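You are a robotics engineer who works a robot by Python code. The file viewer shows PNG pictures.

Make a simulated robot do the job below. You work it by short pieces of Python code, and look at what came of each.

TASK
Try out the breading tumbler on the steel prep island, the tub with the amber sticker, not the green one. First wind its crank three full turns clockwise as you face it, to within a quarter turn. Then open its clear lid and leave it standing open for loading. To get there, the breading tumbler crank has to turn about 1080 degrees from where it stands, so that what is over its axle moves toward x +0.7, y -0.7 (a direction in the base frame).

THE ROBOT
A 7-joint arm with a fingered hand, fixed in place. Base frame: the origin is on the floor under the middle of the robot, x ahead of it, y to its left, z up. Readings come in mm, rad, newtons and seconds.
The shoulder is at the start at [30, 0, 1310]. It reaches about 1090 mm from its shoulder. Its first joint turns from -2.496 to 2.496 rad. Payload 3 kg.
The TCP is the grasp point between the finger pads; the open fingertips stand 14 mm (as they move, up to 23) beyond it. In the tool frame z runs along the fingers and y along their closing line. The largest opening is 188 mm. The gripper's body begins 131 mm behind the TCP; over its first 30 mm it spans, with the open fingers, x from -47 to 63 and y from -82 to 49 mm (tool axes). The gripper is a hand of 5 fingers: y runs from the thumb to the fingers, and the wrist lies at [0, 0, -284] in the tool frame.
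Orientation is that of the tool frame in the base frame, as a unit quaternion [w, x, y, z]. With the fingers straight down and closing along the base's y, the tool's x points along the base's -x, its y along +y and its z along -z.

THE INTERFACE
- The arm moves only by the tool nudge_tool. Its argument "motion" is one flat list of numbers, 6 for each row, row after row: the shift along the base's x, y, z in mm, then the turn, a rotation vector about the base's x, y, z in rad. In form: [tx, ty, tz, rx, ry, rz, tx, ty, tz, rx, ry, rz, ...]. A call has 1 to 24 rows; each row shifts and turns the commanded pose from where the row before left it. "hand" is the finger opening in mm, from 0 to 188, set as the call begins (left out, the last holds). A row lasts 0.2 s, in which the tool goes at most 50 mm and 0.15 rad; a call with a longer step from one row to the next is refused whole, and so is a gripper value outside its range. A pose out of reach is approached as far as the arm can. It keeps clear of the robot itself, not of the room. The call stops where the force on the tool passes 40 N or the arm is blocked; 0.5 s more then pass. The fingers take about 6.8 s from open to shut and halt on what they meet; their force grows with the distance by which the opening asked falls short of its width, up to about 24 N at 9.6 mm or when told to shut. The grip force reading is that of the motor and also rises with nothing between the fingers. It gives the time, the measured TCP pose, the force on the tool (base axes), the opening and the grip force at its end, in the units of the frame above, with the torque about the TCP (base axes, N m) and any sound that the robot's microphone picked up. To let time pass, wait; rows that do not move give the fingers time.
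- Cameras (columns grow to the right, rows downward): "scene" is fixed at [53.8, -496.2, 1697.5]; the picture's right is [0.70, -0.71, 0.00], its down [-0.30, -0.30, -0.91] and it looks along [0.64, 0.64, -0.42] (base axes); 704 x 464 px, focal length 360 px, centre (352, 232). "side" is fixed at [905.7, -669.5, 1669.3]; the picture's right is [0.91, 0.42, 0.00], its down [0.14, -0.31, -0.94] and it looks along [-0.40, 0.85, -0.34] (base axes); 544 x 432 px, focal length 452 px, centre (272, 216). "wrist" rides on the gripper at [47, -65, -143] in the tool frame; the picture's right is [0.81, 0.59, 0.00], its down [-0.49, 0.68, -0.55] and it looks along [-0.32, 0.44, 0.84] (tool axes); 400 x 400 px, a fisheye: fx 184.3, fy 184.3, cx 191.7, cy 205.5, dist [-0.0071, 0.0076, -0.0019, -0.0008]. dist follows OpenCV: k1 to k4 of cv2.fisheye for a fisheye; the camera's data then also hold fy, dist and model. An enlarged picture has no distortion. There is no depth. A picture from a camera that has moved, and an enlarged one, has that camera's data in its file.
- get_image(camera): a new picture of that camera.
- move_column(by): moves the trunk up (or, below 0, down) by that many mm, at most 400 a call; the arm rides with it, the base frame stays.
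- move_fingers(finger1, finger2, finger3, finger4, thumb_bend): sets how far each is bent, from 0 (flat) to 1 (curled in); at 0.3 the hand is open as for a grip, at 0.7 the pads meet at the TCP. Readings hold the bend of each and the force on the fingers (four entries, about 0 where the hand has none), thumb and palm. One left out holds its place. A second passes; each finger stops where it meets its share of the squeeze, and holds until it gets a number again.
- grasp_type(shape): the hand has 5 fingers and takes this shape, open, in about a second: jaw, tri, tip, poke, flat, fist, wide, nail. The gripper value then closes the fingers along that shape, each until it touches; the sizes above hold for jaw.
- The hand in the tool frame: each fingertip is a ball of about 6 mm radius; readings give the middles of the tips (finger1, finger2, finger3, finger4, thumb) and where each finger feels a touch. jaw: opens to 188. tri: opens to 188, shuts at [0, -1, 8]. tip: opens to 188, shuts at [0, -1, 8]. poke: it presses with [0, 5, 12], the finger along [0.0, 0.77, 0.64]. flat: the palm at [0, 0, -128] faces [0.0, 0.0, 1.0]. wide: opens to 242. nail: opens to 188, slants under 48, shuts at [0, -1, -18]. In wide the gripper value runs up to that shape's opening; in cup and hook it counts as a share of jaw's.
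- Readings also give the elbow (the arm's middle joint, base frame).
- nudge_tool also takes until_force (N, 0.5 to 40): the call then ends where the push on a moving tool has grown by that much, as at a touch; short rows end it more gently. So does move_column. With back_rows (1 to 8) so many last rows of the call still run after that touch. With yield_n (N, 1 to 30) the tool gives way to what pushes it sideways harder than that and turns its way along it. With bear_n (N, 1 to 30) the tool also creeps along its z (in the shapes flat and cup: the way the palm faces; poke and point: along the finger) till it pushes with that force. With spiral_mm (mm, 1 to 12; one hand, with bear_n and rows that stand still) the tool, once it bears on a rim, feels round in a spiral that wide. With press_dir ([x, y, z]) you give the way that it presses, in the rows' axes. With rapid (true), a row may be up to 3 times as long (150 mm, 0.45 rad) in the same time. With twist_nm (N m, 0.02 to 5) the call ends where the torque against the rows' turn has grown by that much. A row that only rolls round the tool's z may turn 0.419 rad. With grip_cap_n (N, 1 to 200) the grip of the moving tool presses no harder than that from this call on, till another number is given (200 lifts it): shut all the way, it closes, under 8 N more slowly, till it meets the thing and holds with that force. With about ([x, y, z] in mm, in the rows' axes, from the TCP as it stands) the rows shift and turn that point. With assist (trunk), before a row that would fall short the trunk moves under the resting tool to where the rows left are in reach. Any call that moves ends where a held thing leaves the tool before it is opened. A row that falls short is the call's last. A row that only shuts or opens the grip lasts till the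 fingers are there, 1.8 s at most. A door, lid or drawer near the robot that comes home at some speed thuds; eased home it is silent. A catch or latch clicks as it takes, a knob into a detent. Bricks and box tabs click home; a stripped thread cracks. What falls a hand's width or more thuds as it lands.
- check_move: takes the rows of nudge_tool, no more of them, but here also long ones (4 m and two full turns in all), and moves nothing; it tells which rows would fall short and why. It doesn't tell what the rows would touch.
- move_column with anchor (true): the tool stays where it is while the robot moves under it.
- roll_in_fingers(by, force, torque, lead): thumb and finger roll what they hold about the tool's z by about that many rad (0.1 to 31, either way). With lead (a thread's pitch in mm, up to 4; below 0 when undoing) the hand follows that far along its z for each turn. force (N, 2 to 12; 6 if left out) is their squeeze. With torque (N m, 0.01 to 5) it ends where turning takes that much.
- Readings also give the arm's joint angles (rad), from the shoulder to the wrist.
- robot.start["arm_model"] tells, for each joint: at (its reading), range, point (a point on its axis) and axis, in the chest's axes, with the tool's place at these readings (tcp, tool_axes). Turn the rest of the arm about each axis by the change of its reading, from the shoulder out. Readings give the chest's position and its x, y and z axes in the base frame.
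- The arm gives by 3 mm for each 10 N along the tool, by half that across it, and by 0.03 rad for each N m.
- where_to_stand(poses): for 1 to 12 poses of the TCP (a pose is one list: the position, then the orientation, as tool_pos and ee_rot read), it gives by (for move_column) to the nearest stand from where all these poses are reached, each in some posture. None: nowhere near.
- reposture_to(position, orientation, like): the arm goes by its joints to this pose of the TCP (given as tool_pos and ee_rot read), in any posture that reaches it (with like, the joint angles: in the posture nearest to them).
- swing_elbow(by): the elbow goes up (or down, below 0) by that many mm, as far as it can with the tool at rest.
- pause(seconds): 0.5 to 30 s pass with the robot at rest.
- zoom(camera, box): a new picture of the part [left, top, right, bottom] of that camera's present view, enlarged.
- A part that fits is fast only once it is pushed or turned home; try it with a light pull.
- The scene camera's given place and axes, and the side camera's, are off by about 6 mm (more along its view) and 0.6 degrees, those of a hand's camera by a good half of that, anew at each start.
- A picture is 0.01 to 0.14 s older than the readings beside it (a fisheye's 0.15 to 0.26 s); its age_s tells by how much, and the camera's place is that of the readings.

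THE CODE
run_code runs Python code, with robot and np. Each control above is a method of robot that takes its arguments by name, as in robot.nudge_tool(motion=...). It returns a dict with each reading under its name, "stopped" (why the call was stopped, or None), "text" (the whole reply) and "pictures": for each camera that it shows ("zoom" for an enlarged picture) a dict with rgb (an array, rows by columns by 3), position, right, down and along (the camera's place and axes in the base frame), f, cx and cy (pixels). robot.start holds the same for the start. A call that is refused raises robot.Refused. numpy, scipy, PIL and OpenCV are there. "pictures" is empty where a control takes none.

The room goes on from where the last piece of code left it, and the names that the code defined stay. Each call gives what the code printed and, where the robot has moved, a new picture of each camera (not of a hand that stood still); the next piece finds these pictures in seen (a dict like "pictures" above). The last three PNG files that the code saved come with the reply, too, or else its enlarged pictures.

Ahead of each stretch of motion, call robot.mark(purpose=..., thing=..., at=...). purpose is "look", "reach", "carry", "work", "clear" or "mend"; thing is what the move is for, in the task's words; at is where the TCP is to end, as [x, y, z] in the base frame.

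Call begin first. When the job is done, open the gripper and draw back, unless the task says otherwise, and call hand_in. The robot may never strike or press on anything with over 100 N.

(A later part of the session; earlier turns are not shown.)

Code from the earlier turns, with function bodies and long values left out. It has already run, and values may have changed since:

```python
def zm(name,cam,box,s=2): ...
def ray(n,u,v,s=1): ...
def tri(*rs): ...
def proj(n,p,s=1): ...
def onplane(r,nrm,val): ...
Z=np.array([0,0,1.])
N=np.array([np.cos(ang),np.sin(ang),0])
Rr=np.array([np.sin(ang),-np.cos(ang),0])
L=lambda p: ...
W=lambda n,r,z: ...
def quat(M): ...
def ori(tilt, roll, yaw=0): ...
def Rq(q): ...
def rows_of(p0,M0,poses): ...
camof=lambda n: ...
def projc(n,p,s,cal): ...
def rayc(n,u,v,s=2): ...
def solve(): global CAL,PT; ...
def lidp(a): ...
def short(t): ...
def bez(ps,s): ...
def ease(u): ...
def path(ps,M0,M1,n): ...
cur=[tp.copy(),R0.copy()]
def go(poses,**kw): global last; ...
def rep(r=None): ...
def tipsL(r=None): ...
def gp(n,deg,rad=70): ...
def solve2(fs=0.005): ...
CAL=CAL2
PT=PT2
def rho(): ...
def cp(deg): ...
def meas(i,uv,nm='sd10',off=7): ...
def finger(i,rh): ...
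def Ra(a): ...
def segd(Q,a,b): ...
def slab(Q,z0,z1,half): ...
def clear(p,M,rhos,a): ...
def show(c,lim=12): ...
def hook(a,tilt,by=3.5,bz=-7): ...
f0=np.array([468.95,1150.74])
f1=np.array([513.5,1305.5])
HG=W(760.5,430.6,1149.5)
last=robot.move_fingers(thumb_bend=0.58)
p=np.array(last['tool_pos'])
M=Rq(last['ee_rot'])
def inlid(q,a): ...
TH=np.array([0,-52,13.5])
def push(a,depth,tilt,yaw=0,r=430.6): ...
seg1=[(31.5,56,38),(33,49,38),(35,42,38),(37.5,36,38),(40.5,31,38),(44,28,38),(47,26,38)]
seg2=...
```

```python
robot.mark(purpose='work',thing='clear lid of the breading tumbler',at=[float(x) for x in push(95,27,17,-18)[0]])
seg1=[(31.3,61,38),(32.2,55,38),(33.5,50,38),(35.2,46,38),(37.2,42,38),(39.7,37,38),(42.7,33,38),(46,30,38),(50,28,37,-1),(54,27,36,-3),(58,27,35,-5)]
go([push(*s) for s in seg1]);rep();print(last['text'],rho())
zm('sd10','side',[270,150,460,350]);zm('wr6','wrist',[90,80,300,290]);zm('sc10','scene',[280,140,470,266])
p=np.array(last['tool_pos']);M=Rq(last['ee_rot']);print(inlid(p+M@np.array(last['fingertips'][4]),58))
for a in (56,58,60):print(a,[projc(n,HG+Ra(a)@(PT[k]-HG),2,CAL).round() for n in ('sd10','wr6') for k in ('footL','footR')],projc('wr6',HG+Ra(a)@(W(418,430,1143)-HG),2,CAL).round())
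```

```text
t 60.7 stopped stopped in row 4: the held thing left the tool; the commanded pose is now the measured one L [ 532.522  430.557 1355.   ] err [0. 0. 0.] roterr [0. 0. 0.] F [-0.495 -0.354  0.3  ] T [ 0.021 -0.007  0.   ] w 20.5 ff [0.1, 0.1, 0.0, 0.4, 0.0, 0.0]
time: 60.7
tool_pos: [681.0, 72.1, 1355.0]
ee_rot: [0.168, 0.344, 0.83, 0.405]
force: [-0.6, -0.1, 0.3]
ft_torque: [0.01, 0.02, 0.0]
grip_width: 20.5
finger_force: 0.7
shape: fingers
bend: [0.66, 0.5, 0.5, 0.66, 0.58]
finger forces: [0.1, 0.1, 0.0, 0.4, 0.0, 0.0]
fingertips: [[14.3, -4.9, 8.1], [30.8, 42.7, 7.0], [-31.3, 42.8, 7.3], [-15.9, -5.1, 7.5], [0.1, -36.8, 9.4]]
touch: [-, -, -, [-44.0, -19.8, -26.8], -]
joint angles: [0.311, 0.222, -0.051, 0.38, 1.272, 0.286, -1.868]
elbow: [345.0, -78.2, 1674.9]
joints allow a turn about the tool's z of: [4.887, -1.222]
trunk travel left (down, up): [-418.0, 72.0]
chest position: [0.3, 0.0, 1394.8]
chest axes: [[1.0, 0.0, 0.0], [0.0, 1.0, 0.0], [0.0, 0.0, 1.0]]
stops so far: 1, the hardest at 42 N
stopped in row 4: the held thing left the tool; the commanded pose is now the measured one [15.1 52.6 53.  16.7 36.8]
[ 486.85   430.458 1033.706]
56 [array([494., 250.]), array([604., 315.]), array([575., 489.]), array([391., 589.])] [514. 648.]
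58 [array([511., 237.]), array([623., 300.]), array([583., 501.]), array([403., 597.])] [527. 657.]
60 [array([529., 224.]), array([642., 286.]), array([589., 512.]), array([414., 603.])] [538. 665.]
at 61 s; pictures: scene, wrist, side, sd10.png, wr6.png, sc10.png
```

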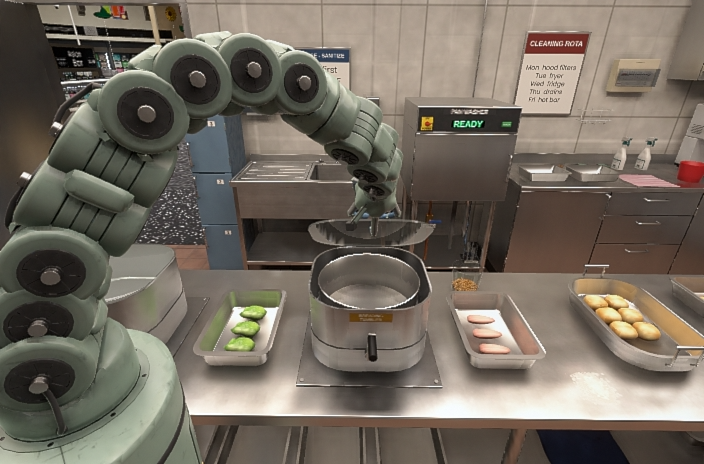

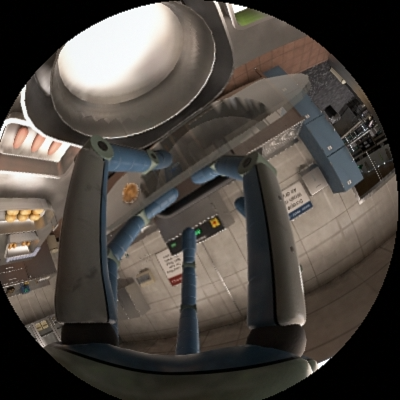

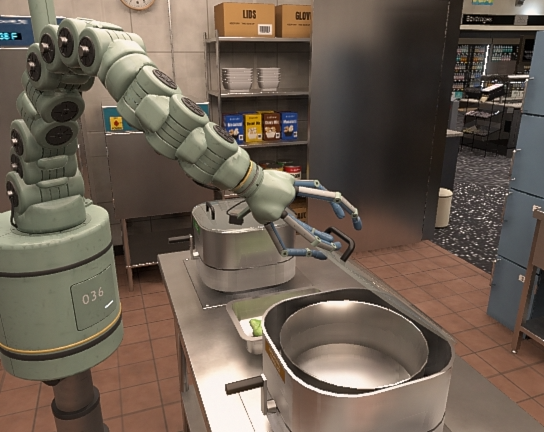

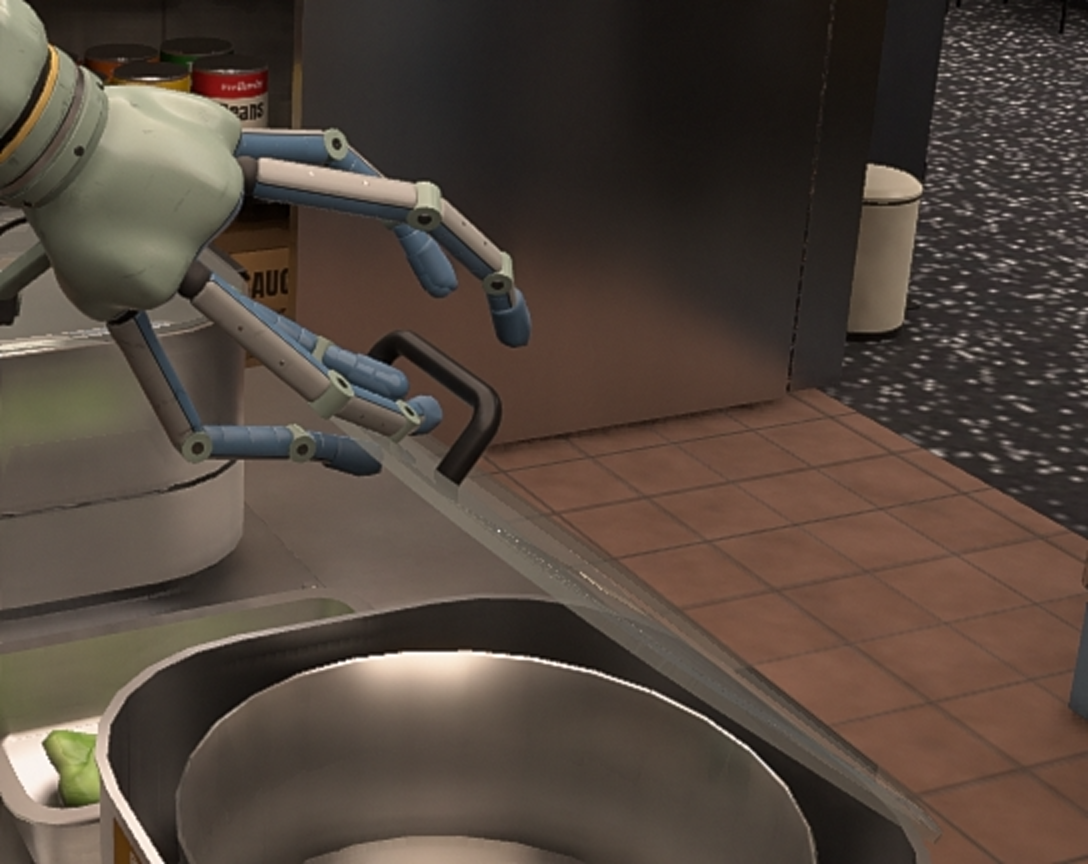

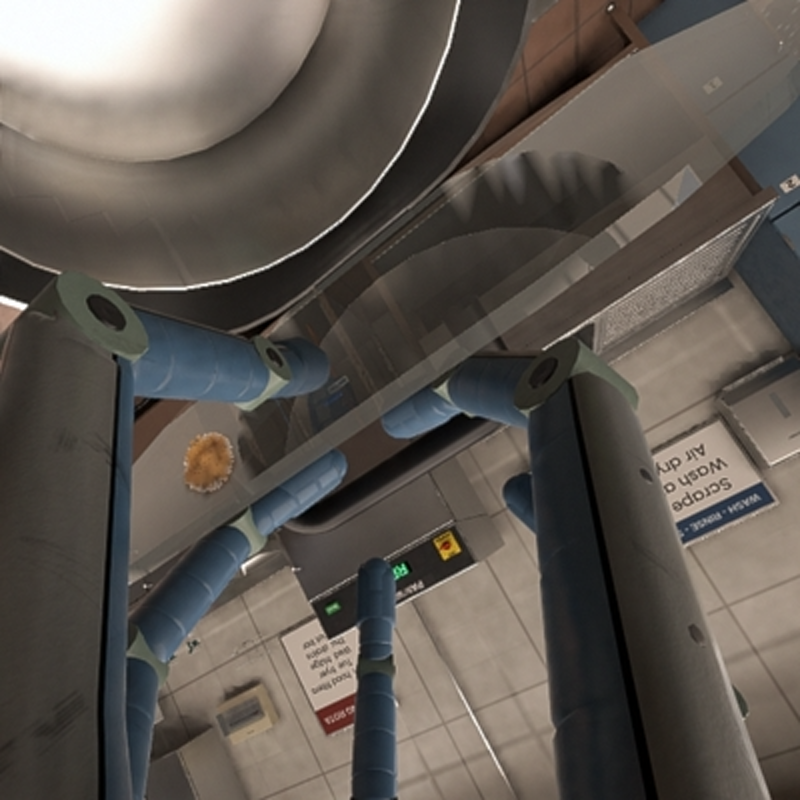

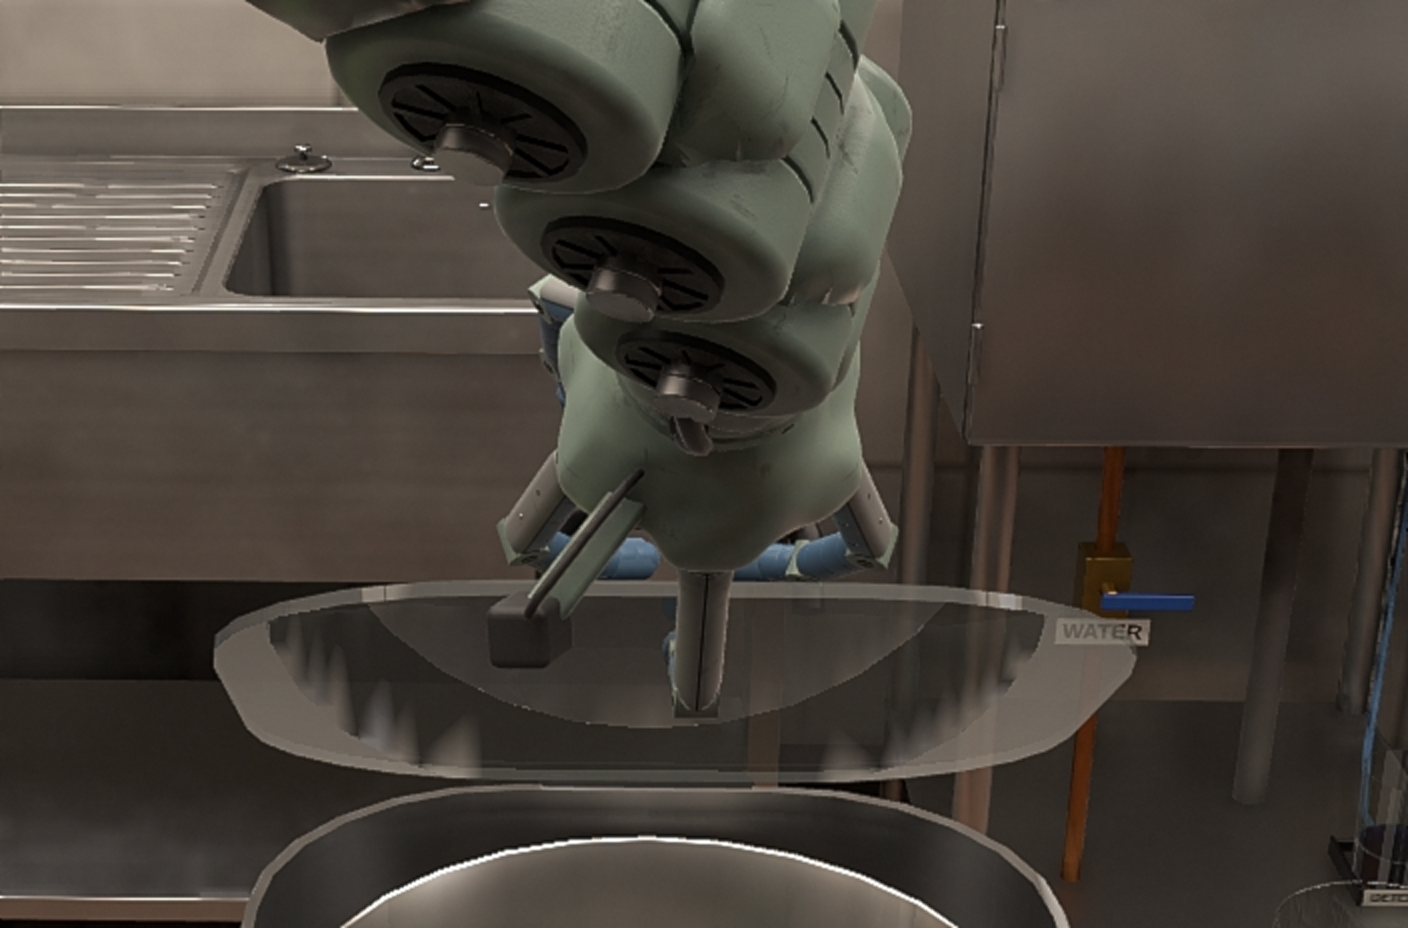

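```python
print([(a,projc('sd10',HG+Ra(a)@(PT['footR']-HG),2,CAL).round()) for a in (37,38,39)])
p=np.array(last['tool_pos']);M=Rq(last['ee_rot']);print([inlid(p+M@np.array(f),38.3).round(1) for f in last['fingertips']])
def push(a,depth,tilt,yaw=0,rt=81,r=430.6):
    M=ori(tilt,180,yaw);return HG+Ra(a)@(W(418+depth,r,1137.5)-HG)-M@np.array([0,-rt,7.5]),M
n=20
A_=np.interp(np.arange(1,n+1),[0,3,n],[38.3,41,70]);D_=np.interp(np.arange(1,n+1),[0,2,4,10,n],[43,29,25,25,27]);T_=np.interp(np.arange(1,n+1),[0,10,n],[38,38,30]);Y_=np.interp(np.arange(1,n+1),[0,8,n],[0,0,-9]);RT=np.minimum(81,37+13.8*0.2*np.arange(1,n+1))
seg=[push(*s) for s in zip(A_,D_,T_,Y_,RT)]
for i,(p_,M_) in enumerate(seg):
    o=[]
    for rf in (min(81,16+2.76*(i+1)),RT[i],min(81,53+2.76*(i+1))):
        c=clear(p_,M_,[rf,rf,rf,rf,RT[i]],A_[i]);o.append(show({'f4':c['f4'],'f3':c['f3']},12))
    print(round(A_[i],1),L(p_).round(),o)
seg2=[(74,27,28,-11),(78,27,26,-13),(82,27,24,-15),(86,27,22,-16),(90,27,20,-17),(94,27,18,-18),(98,27,16,-18),(102,27,14,-18),(106,27,12,-18),(110,27,10,-18)]
for s in seg2:
    c=clear(*push(*s),[81]*5,s[0]);print(s,show(c,20))
print(short(robot.check_move(motion=rows_of(cur[0],cur[1],seg[1::2]+[push(*s) for s in seg2]))['text']))
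```

```text
[(37, array([444., 487.])), (38, array([451., 477.])), (39, array([458., 467.]))]
[array([ 462.4,  416.3, 1164.6]), array([ 461. ,  399.8, 1212.2]), array([ 461.3,  461.9, 1212.3]), array([ 461.7,  446.5, 1164.4]), array([ 463.8,  430.5, 1132.7])]
39.2 [ 534.  431. 1370.] ['f4-bar:9.7 f4-lid:4.4 f3-bar:5.4', 'f4-post:5.2 f4-lid:-0.2', 'f4-post:5.6 f4-lid:-3.4']
40.1 [ 533.  431. 1380.] ['f4-lid:7.0', 'f4-post:11.6 f4-lid:2.3', 'f4-lid:-0.7']
41.0 [ 536.  431. 1388.] ['f4-lid:8.9', 'f4-lid:4.5', 'f4-lid:1.6']
42.7 [ 543.  431. 1398.] ['f4-lid:10.9', 'f4-lid:6.5', 'f4-lid:3.5']
44.4 [ 551.  431. 1408.] ['', 'f4-lid:8.0', 'f4-lid:5.1']
46.1 [ 559.  431. 1417.] ['', 'f4-lid:9.6', 'f4-lid:6.7']
47.8 [ 567.  431. 1426.] ['', 'f4-lid:11.2', 'f4-lid:8.3']
49.5 [ 576.  431. 1434.] ['', '', 'f4-lid:9.9']
51.2 [ 585.  431. 1443.] ['', '', 'f4-lid:11.0']
52.9 [ 593.  431. 1451.] ['', '', '']
54.6 [ 602.  432. 1460.] ['', '', '']
56.4 [ 610.  432. 1468.] ['', '', '']
58.1 [ 619.  433. 1476.] ['', '', '']
59.8 [ 628.  434. 1483.] ['', '', '']
61.5 [ 636.  434. 1491.] ['', '', '']
63.2 [ 645.  435. 1498.] ['', '', '']
64.9 [ 652.  435. 1503.] ['', '', '']
66.6 [ 660.  435. 1508.] ['', '', '']
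68.3 [ 667.  436. 1512.] ['', '', '']
70.0 [ 675.  436. 1516.] ['', '', '']
(74, 27, 28, -11) f4-lid:15.0 th-lid:0.1
(78, 27, 26, -13) f4-lid:15.8 th-lid:0.2
(82, 27, 24, -15) f4-lid:18.0 th-lid:0.2
(86, 27, 22, -16) f4-lid:19.7 th-lid:0.2
(90, 27, 20, -17) th-lid:0.2
(94, 27, 18, -18) th-lid:0.2
(98, 27, 16, -18) th-lid:0.2
(102, 27, 14, -18) th-lid:0.2
(106, 27, 12, -18) th-lid:0.2
(110, 27, 10, -18) th-lid:0.2
every row is in reach
at 61 s; pictures: scene, wrist, side
```

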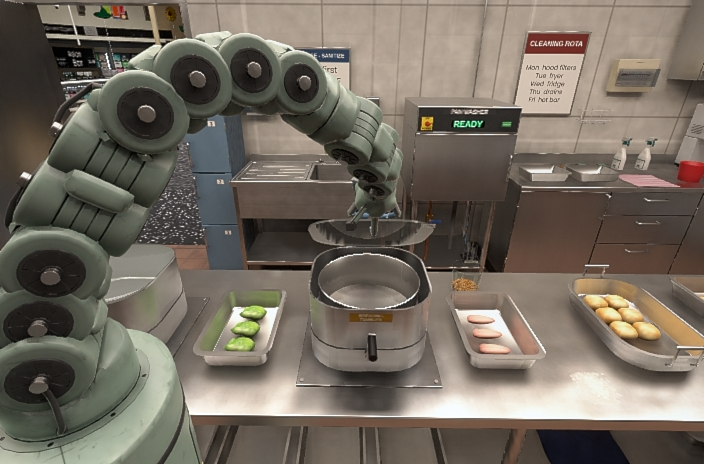

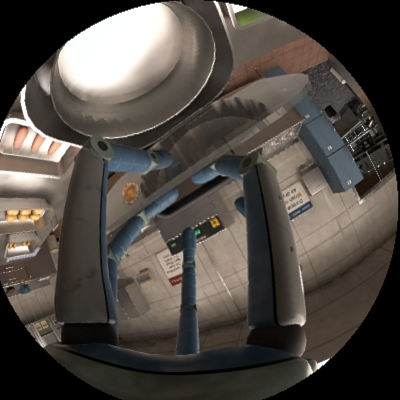

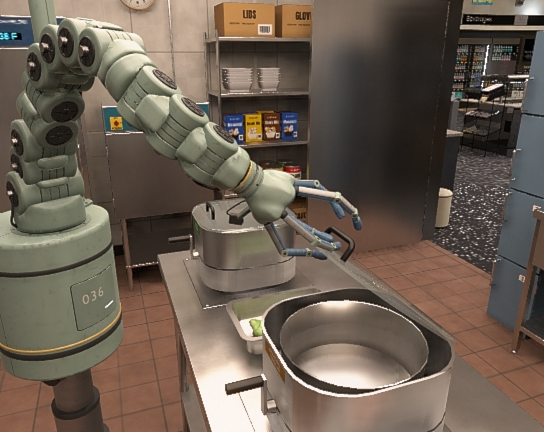

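```python
robot.mark(purpose='work',thing='clear lid of the breading tumbler',at=[float(x) for x in push(95,27,17,-18)[0]])
go(seg,hand=150);rep();print(last['text'],rho())
zm('sd10','side',[290,120,480,360]);zm('wr6','wrist',[60,60,300,300]);zm('sc10','scene',[280,130,470,256])
p=np.array(last['tool_pos']);M=Rq(last['ee_rot']);print(inlid(p+M@np.array(last['fingertips'][4]),70))
for a in (68,70,72):print(a,[projc(n,HG+Ra(a)@(PT[k]-HG),2,CAL).round() for n in ('sd10','wr6') for k in ('footL','footR')],projc('wr6',HG+Ra(a)@(W(418,430,1143)-HG),2,CAL).round())
```

```text
t 65.2 stopped None L [ 674.297  435.436 1515.8  ] err [-0.605 -0.483  0.033] roterr [ 0.002 -0.007  0.   ] F [-2.333 -0.636 -2.5  ] T [ 0.064 -0.106  0.   ] w 149.3 ff [0.0, 0.0, 0.0, 0.1, 2.6, 0.0]
time: 65.2
tool_pos: [784.7, 168.9, 1515.8]
ee_rot: [0.225, 0.394, 0.773, 0.443]
force: [-2.1, -1.2, -2.5]
ft_torque: [-0.03, 0.12, 0.0]
grip_width: 149.3
finger_force: 0.0
shape: jaw
bend: [0.38, 0.38, 0.38, 0.38, 0.38]
finger forces: [0.0, 0.0, 0.0, 0.1, 2.6, 0.0]
fingertips: [[76.7, -25.3, 7.7], [48.2, 64.9, 7.9], [-49.1, 65.4, 7.6], [-76.3, -25.0, 6.7], [0.3, -80.7, 7.1]]
touch: [-, -, -, -, [1.8, -78.2, 10.4]]
joint angles: [0.297, 0.241, -0.195, 0.216, 1.141, 0.265, -1.061]
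elbow: [356.2, 3.3, 1701.4]
joints allow a turn about the tool's z of: [4.014, -2.618]
trunk travel left (down, up): [-418.0, 72.0]
chest position: [0.2, -0.4, 1394.7]
chest axes: [[1.0, 0.0, 0.0], [0.0, 1.0, 0.0003], [0.0, -0.0003, 1.0]]
stops so far: 1, the hardest at 42 N [80.8 80.8 81.8 80.3 80.7]
[ 443.881  429.635 1136.577]
68 [array([520., 256.]), array([620., 304.]), array([391., 168.]), array([252., 356.])] [317. 360.]
70 [array([536., 248.]), array([637., 295.]), array([412., 194.]), array([275., 366.])] [349. 377.]
72 [array([551., 241.]), array([654., 287.]), array([431., 217.]), array([296., 375.])] [376. 391.]
at 65 s; pictures: scene, wrist, side, sd10.png, wr6.png, sc10.png
```

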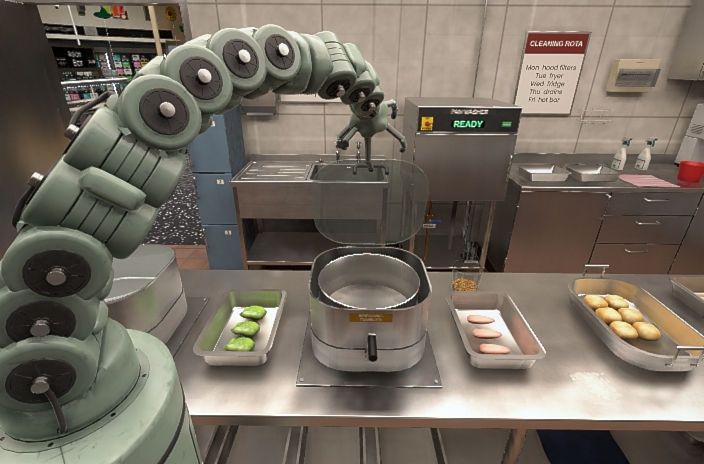

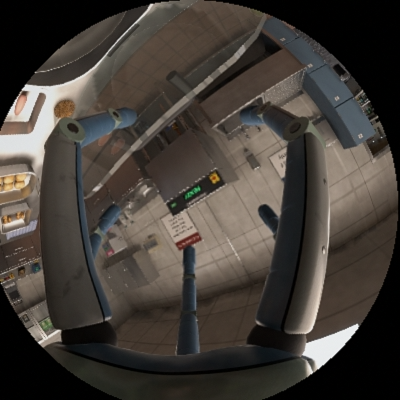

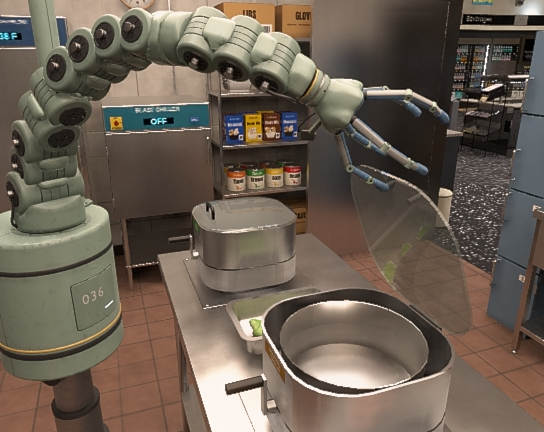

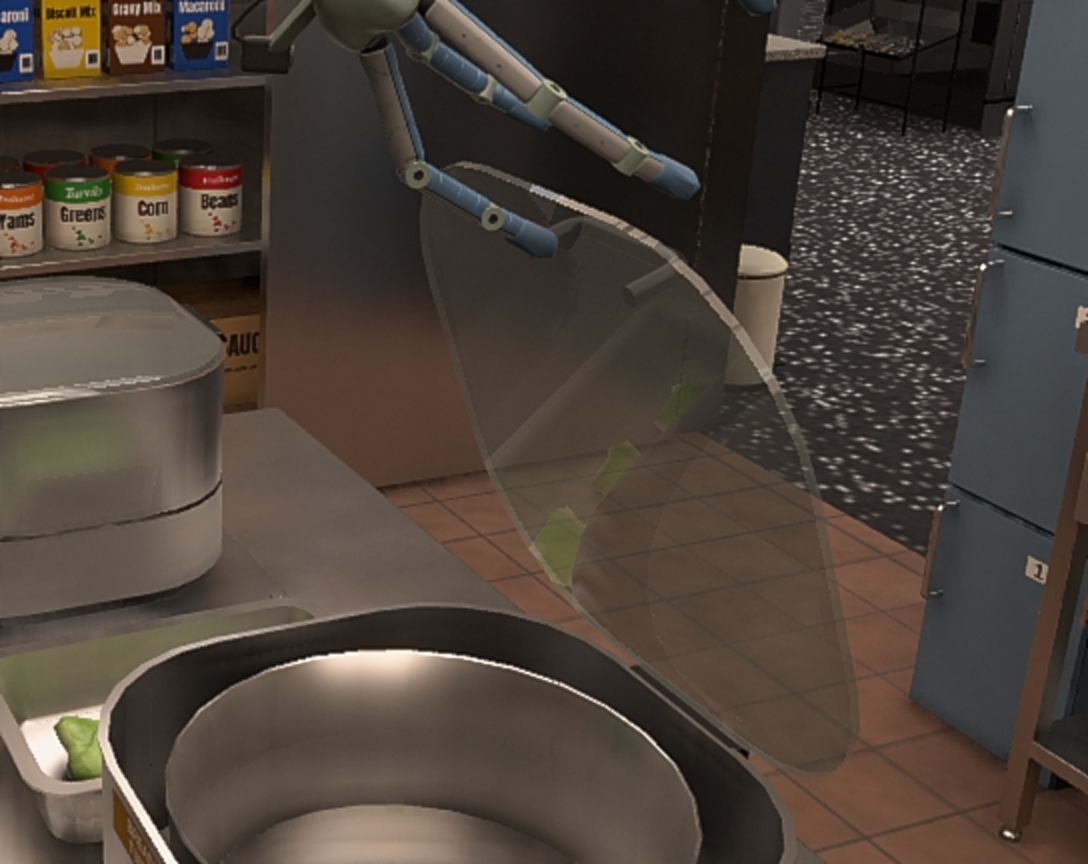

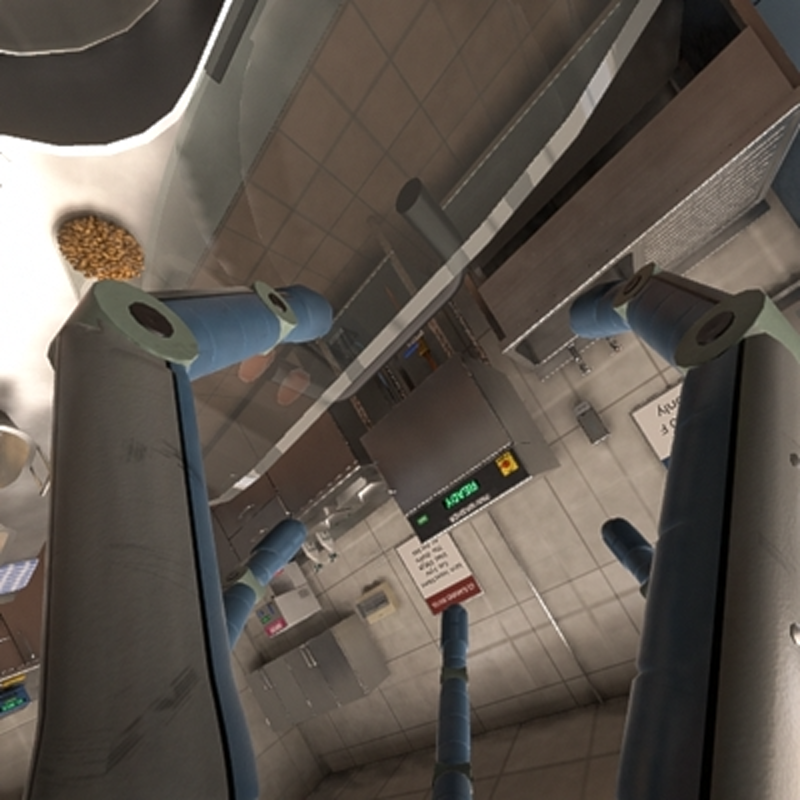

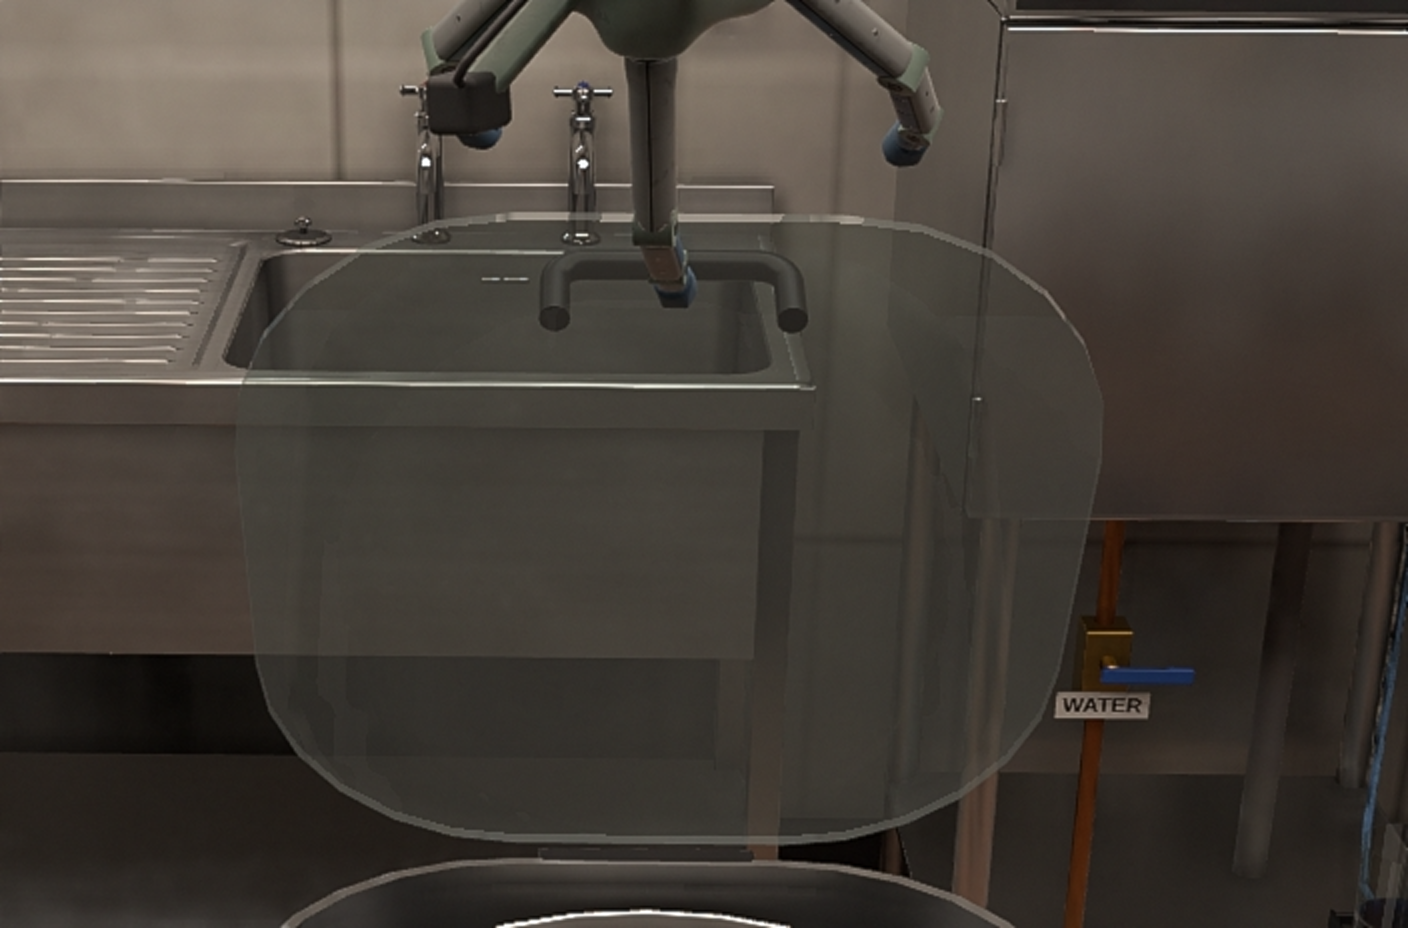

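```python
go([push(*s) for s in seg2[:8]],until_force=4);rep();print(last['text'],rho())
zm('sd10','side',[330,120,544,360]);zm('sc10','scene',[280,130,470,256])
p=np.array(last['tool_pos']);M=Rq(last['ee_rot'])
for a in (80,85,90,95,100,105):print(a,inlid(p+M@np.array(last['fingertips'][4]),a).round(1),[projc('sd10',HG+Ra(a)@(PT[k]-HG),2,CAL).round() for k in ('footL','footR')])
```

```text
t 71.9 stopped stopped in row 8: the force on the tool changed by as much as was asked; the commanded pose now lies on the row's line, as far along as the tool got L [ 815.577  435.295 1543.3  ] err [0. 0. 0.] roterr [0. 0. 0.] F [-0.354  0.778  0.7  ] T [ 0.007  0.007 -0.01 ] w 149.3 ff [0.0, 0.0, 0.0, 0.0, 0.0, 0.0]
time: 71.9
tool_pos: [884.5, 268.9, 1543.3]
ee_rot: [0.316, 0.415, 0.68, 0.515]
force: [0.3, -0.8, 0.7]
ft_torque: [0.01, 0.0, -0.01]
grip_width: 149.3
finger_force: 0.2
shape: jaw
bend: [0.38, 0.38, 0.38, 0.38, 0.38]
finger forces: [0.0, 0.0, 0.0, 0.0, 0.0, 0.0]
fingertips: [[76.7, -25.3, 7.7], [48.2, 64.9, 7.9], [-49.1, 65.4, 7.6], [-76.3, -25.0, 6.7], [0.3, -80.7, 7.1]]
joint angles: [0.012, 0.358, -0.147, 0.11, 0.733, 0.127, -0.62]
elbow: [415.8, 73.2, 1627.8]
joints allow a turn about the tool's z of: [3.84, -2.793]
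trunk travel left (down, up): [-418.0, 72.0]
chest position: [0.2, -0.1, 1394.7]
chest axes: [[1.0, 0.0, 0.0001], [0.0, 1.0, 0.0001], [-0.0001, -0.0001, 1.0]]
stops so far: 1, the hardest at 42 N
stopped in row 8: the force on the tool changed by as much as was asked; the commanded pose now lies on the row's line, as far along as the tool got [80.8 80.8 81.8 80.3 80.7]
80 [ 458.2  430.6 1244.3] [array([586., 217.]), array([693., 260.])]
85 [ 451.1  430.6 1217.6] [array([624., 207.]), array([735., 249.])]
90 [ 446.3  430.6 1190.4] [array([662., 202.]), array([775., 242.])]
95 [ 444.   430.6 1162.9] [array([699., 200.]), array([814., 240.])]
100 [ 444.   430.6 1135.2] [array([735., 202.]), array([852., 242.])]
105 [ 446.4  430.6 1107.7] [array([768., 207.]), array([887., 247.])]
at 72 s; pictures: scene, wrist, side, sd10.png, sc10.png
```

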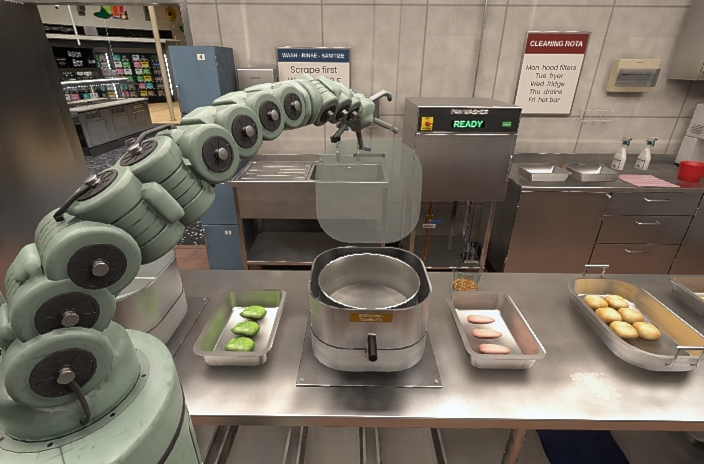

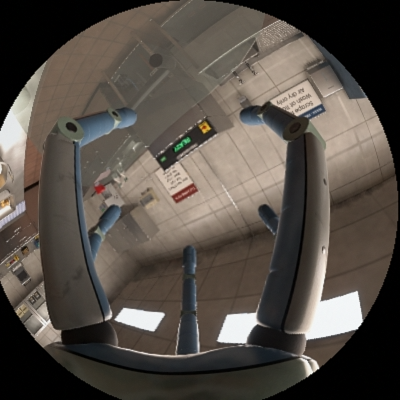

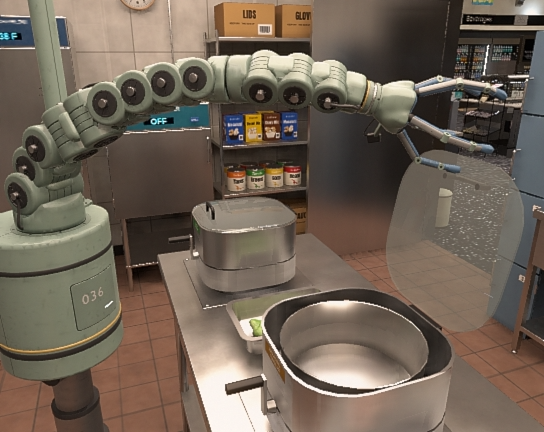

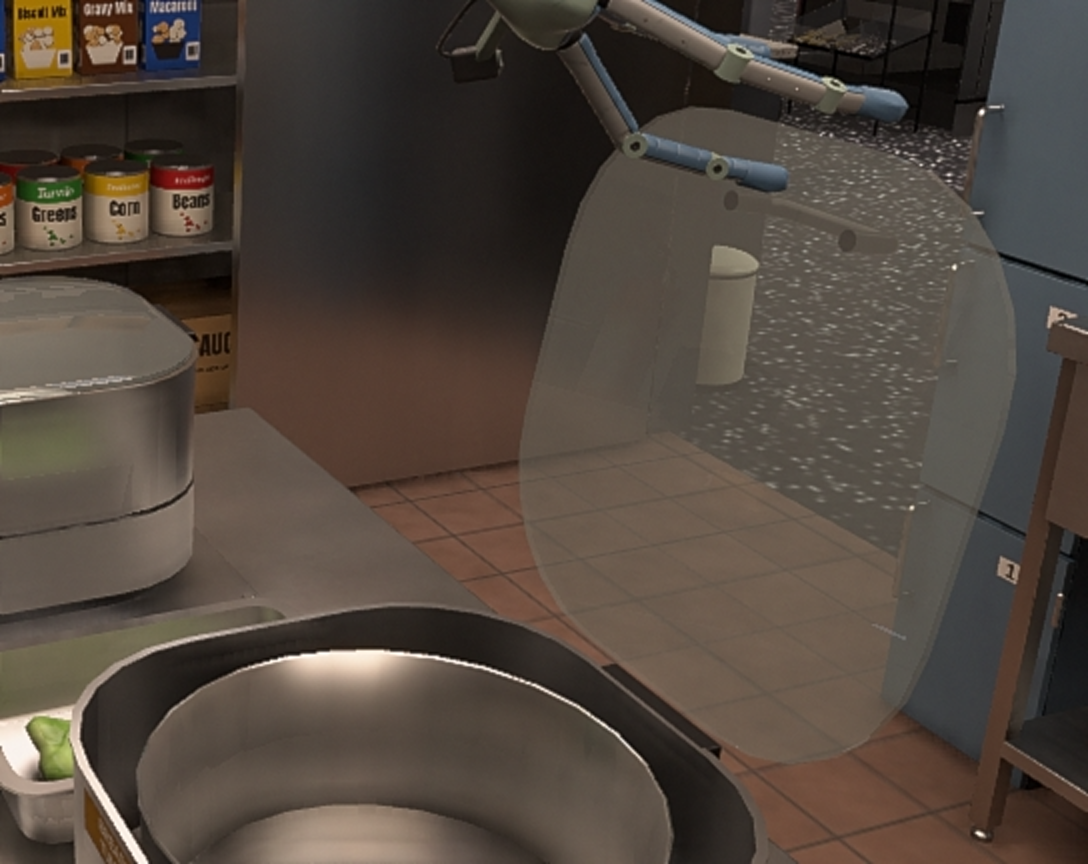

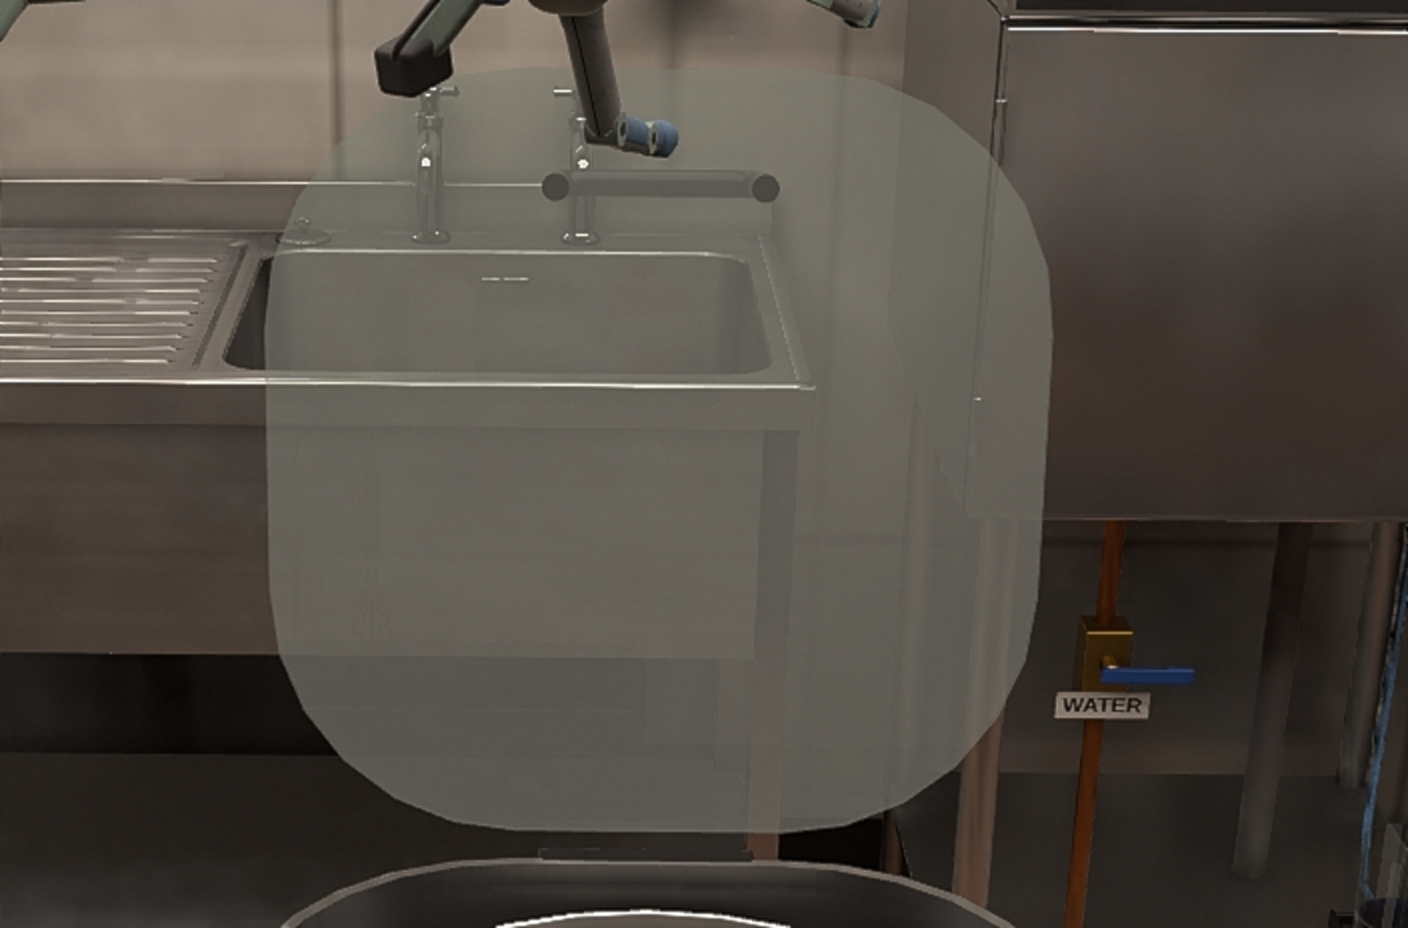

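```python
END=cur[0]-N*230-Rr*70+Z*50
ps=path([cur[0],END],cur[1],ori(25,180,-18),10)
t=short(robot.check_move(motion=rows_of(cur[0],cur[1],ps))['text']);print(t)
if t.startswith('every'):
    robot.mark(purpose='clear',thing='clear lid of the breading tumbler',at=[float(x) for x in END])
    go(ps,hand=188);rep()
zm('sd10','side',[330,120,544,360]);zm('sd9','side',[215,355,305,427])
print([projc('sd10',HG+Ra(99.5)@(PT[k]-HG),2,CAL).round() for k in ('footL','footR')])
```

```text
every row is in reach
t 74.5 stopped None L [ 585.131  365.645 1592.3  ] err [-0.446  0.35  -1.   ] roterr [-0.002  0.006 -0.003] F [-0.354  0.636  0.4  ] T [ 0.021  0.007 -0.03 ] w 186.7 ff [0.0, 0.1, 0.0, 0.0, 0.0, 0.1]
[array([731., 201.]), array([848., 241.])]
at 75 s; pictures: scene, wrist, side, sd10.png, sd9.png
```

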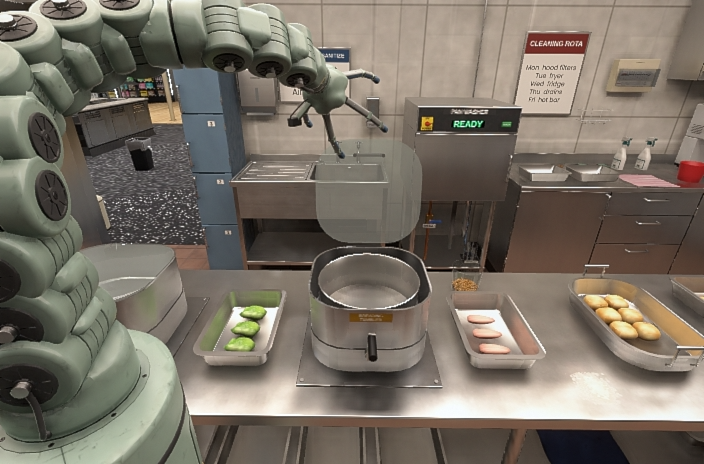

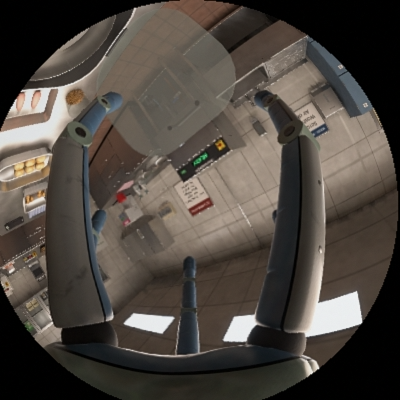

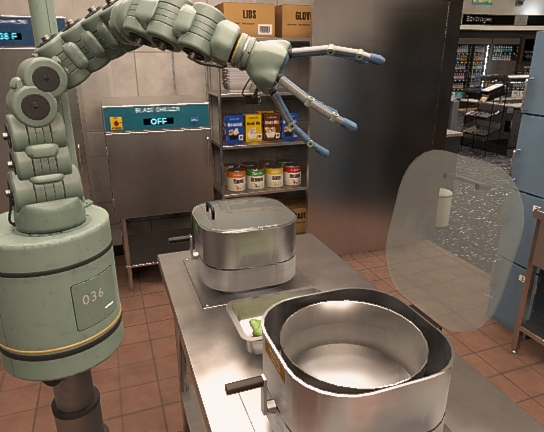

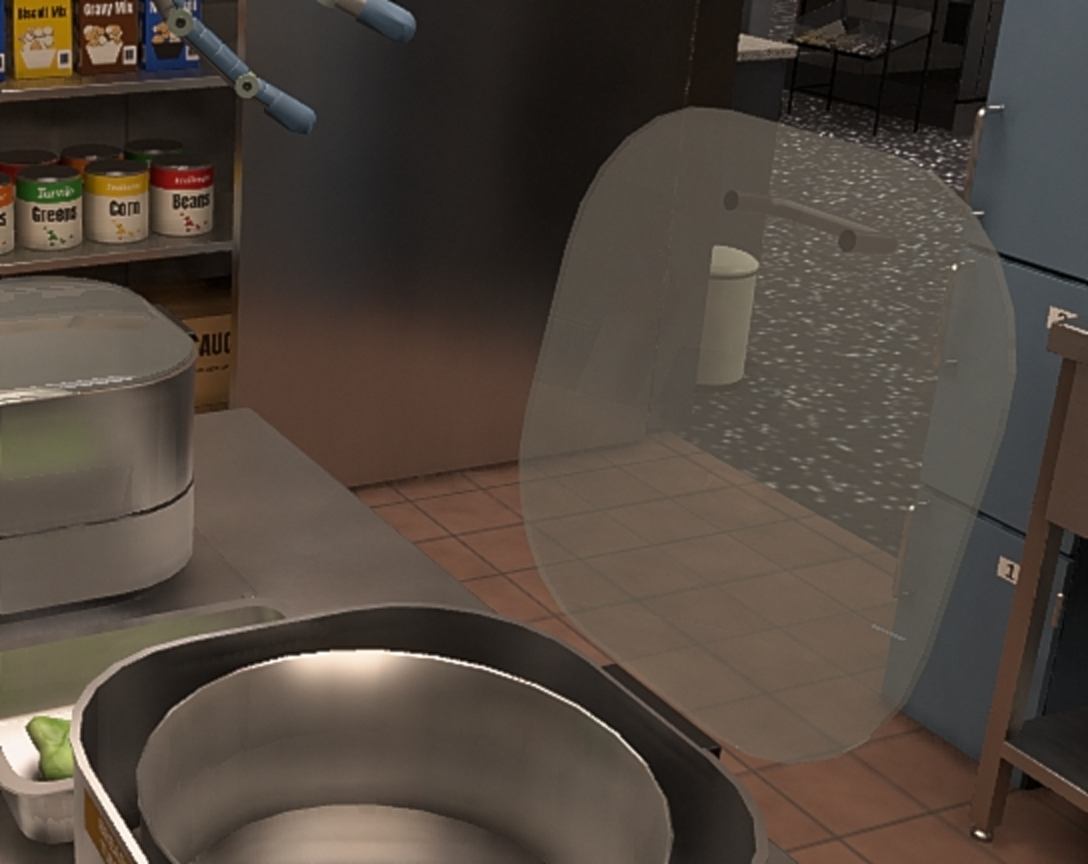

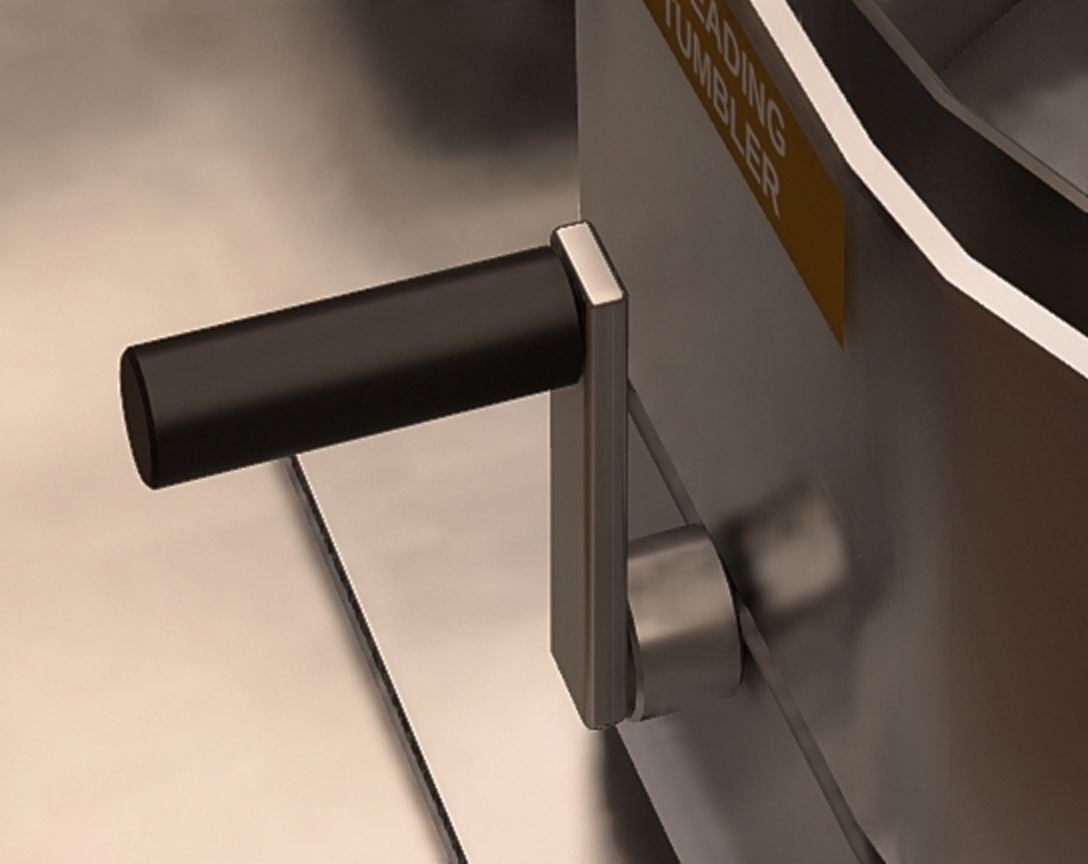

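Request:
hand_in()

```text
Handed in.
```

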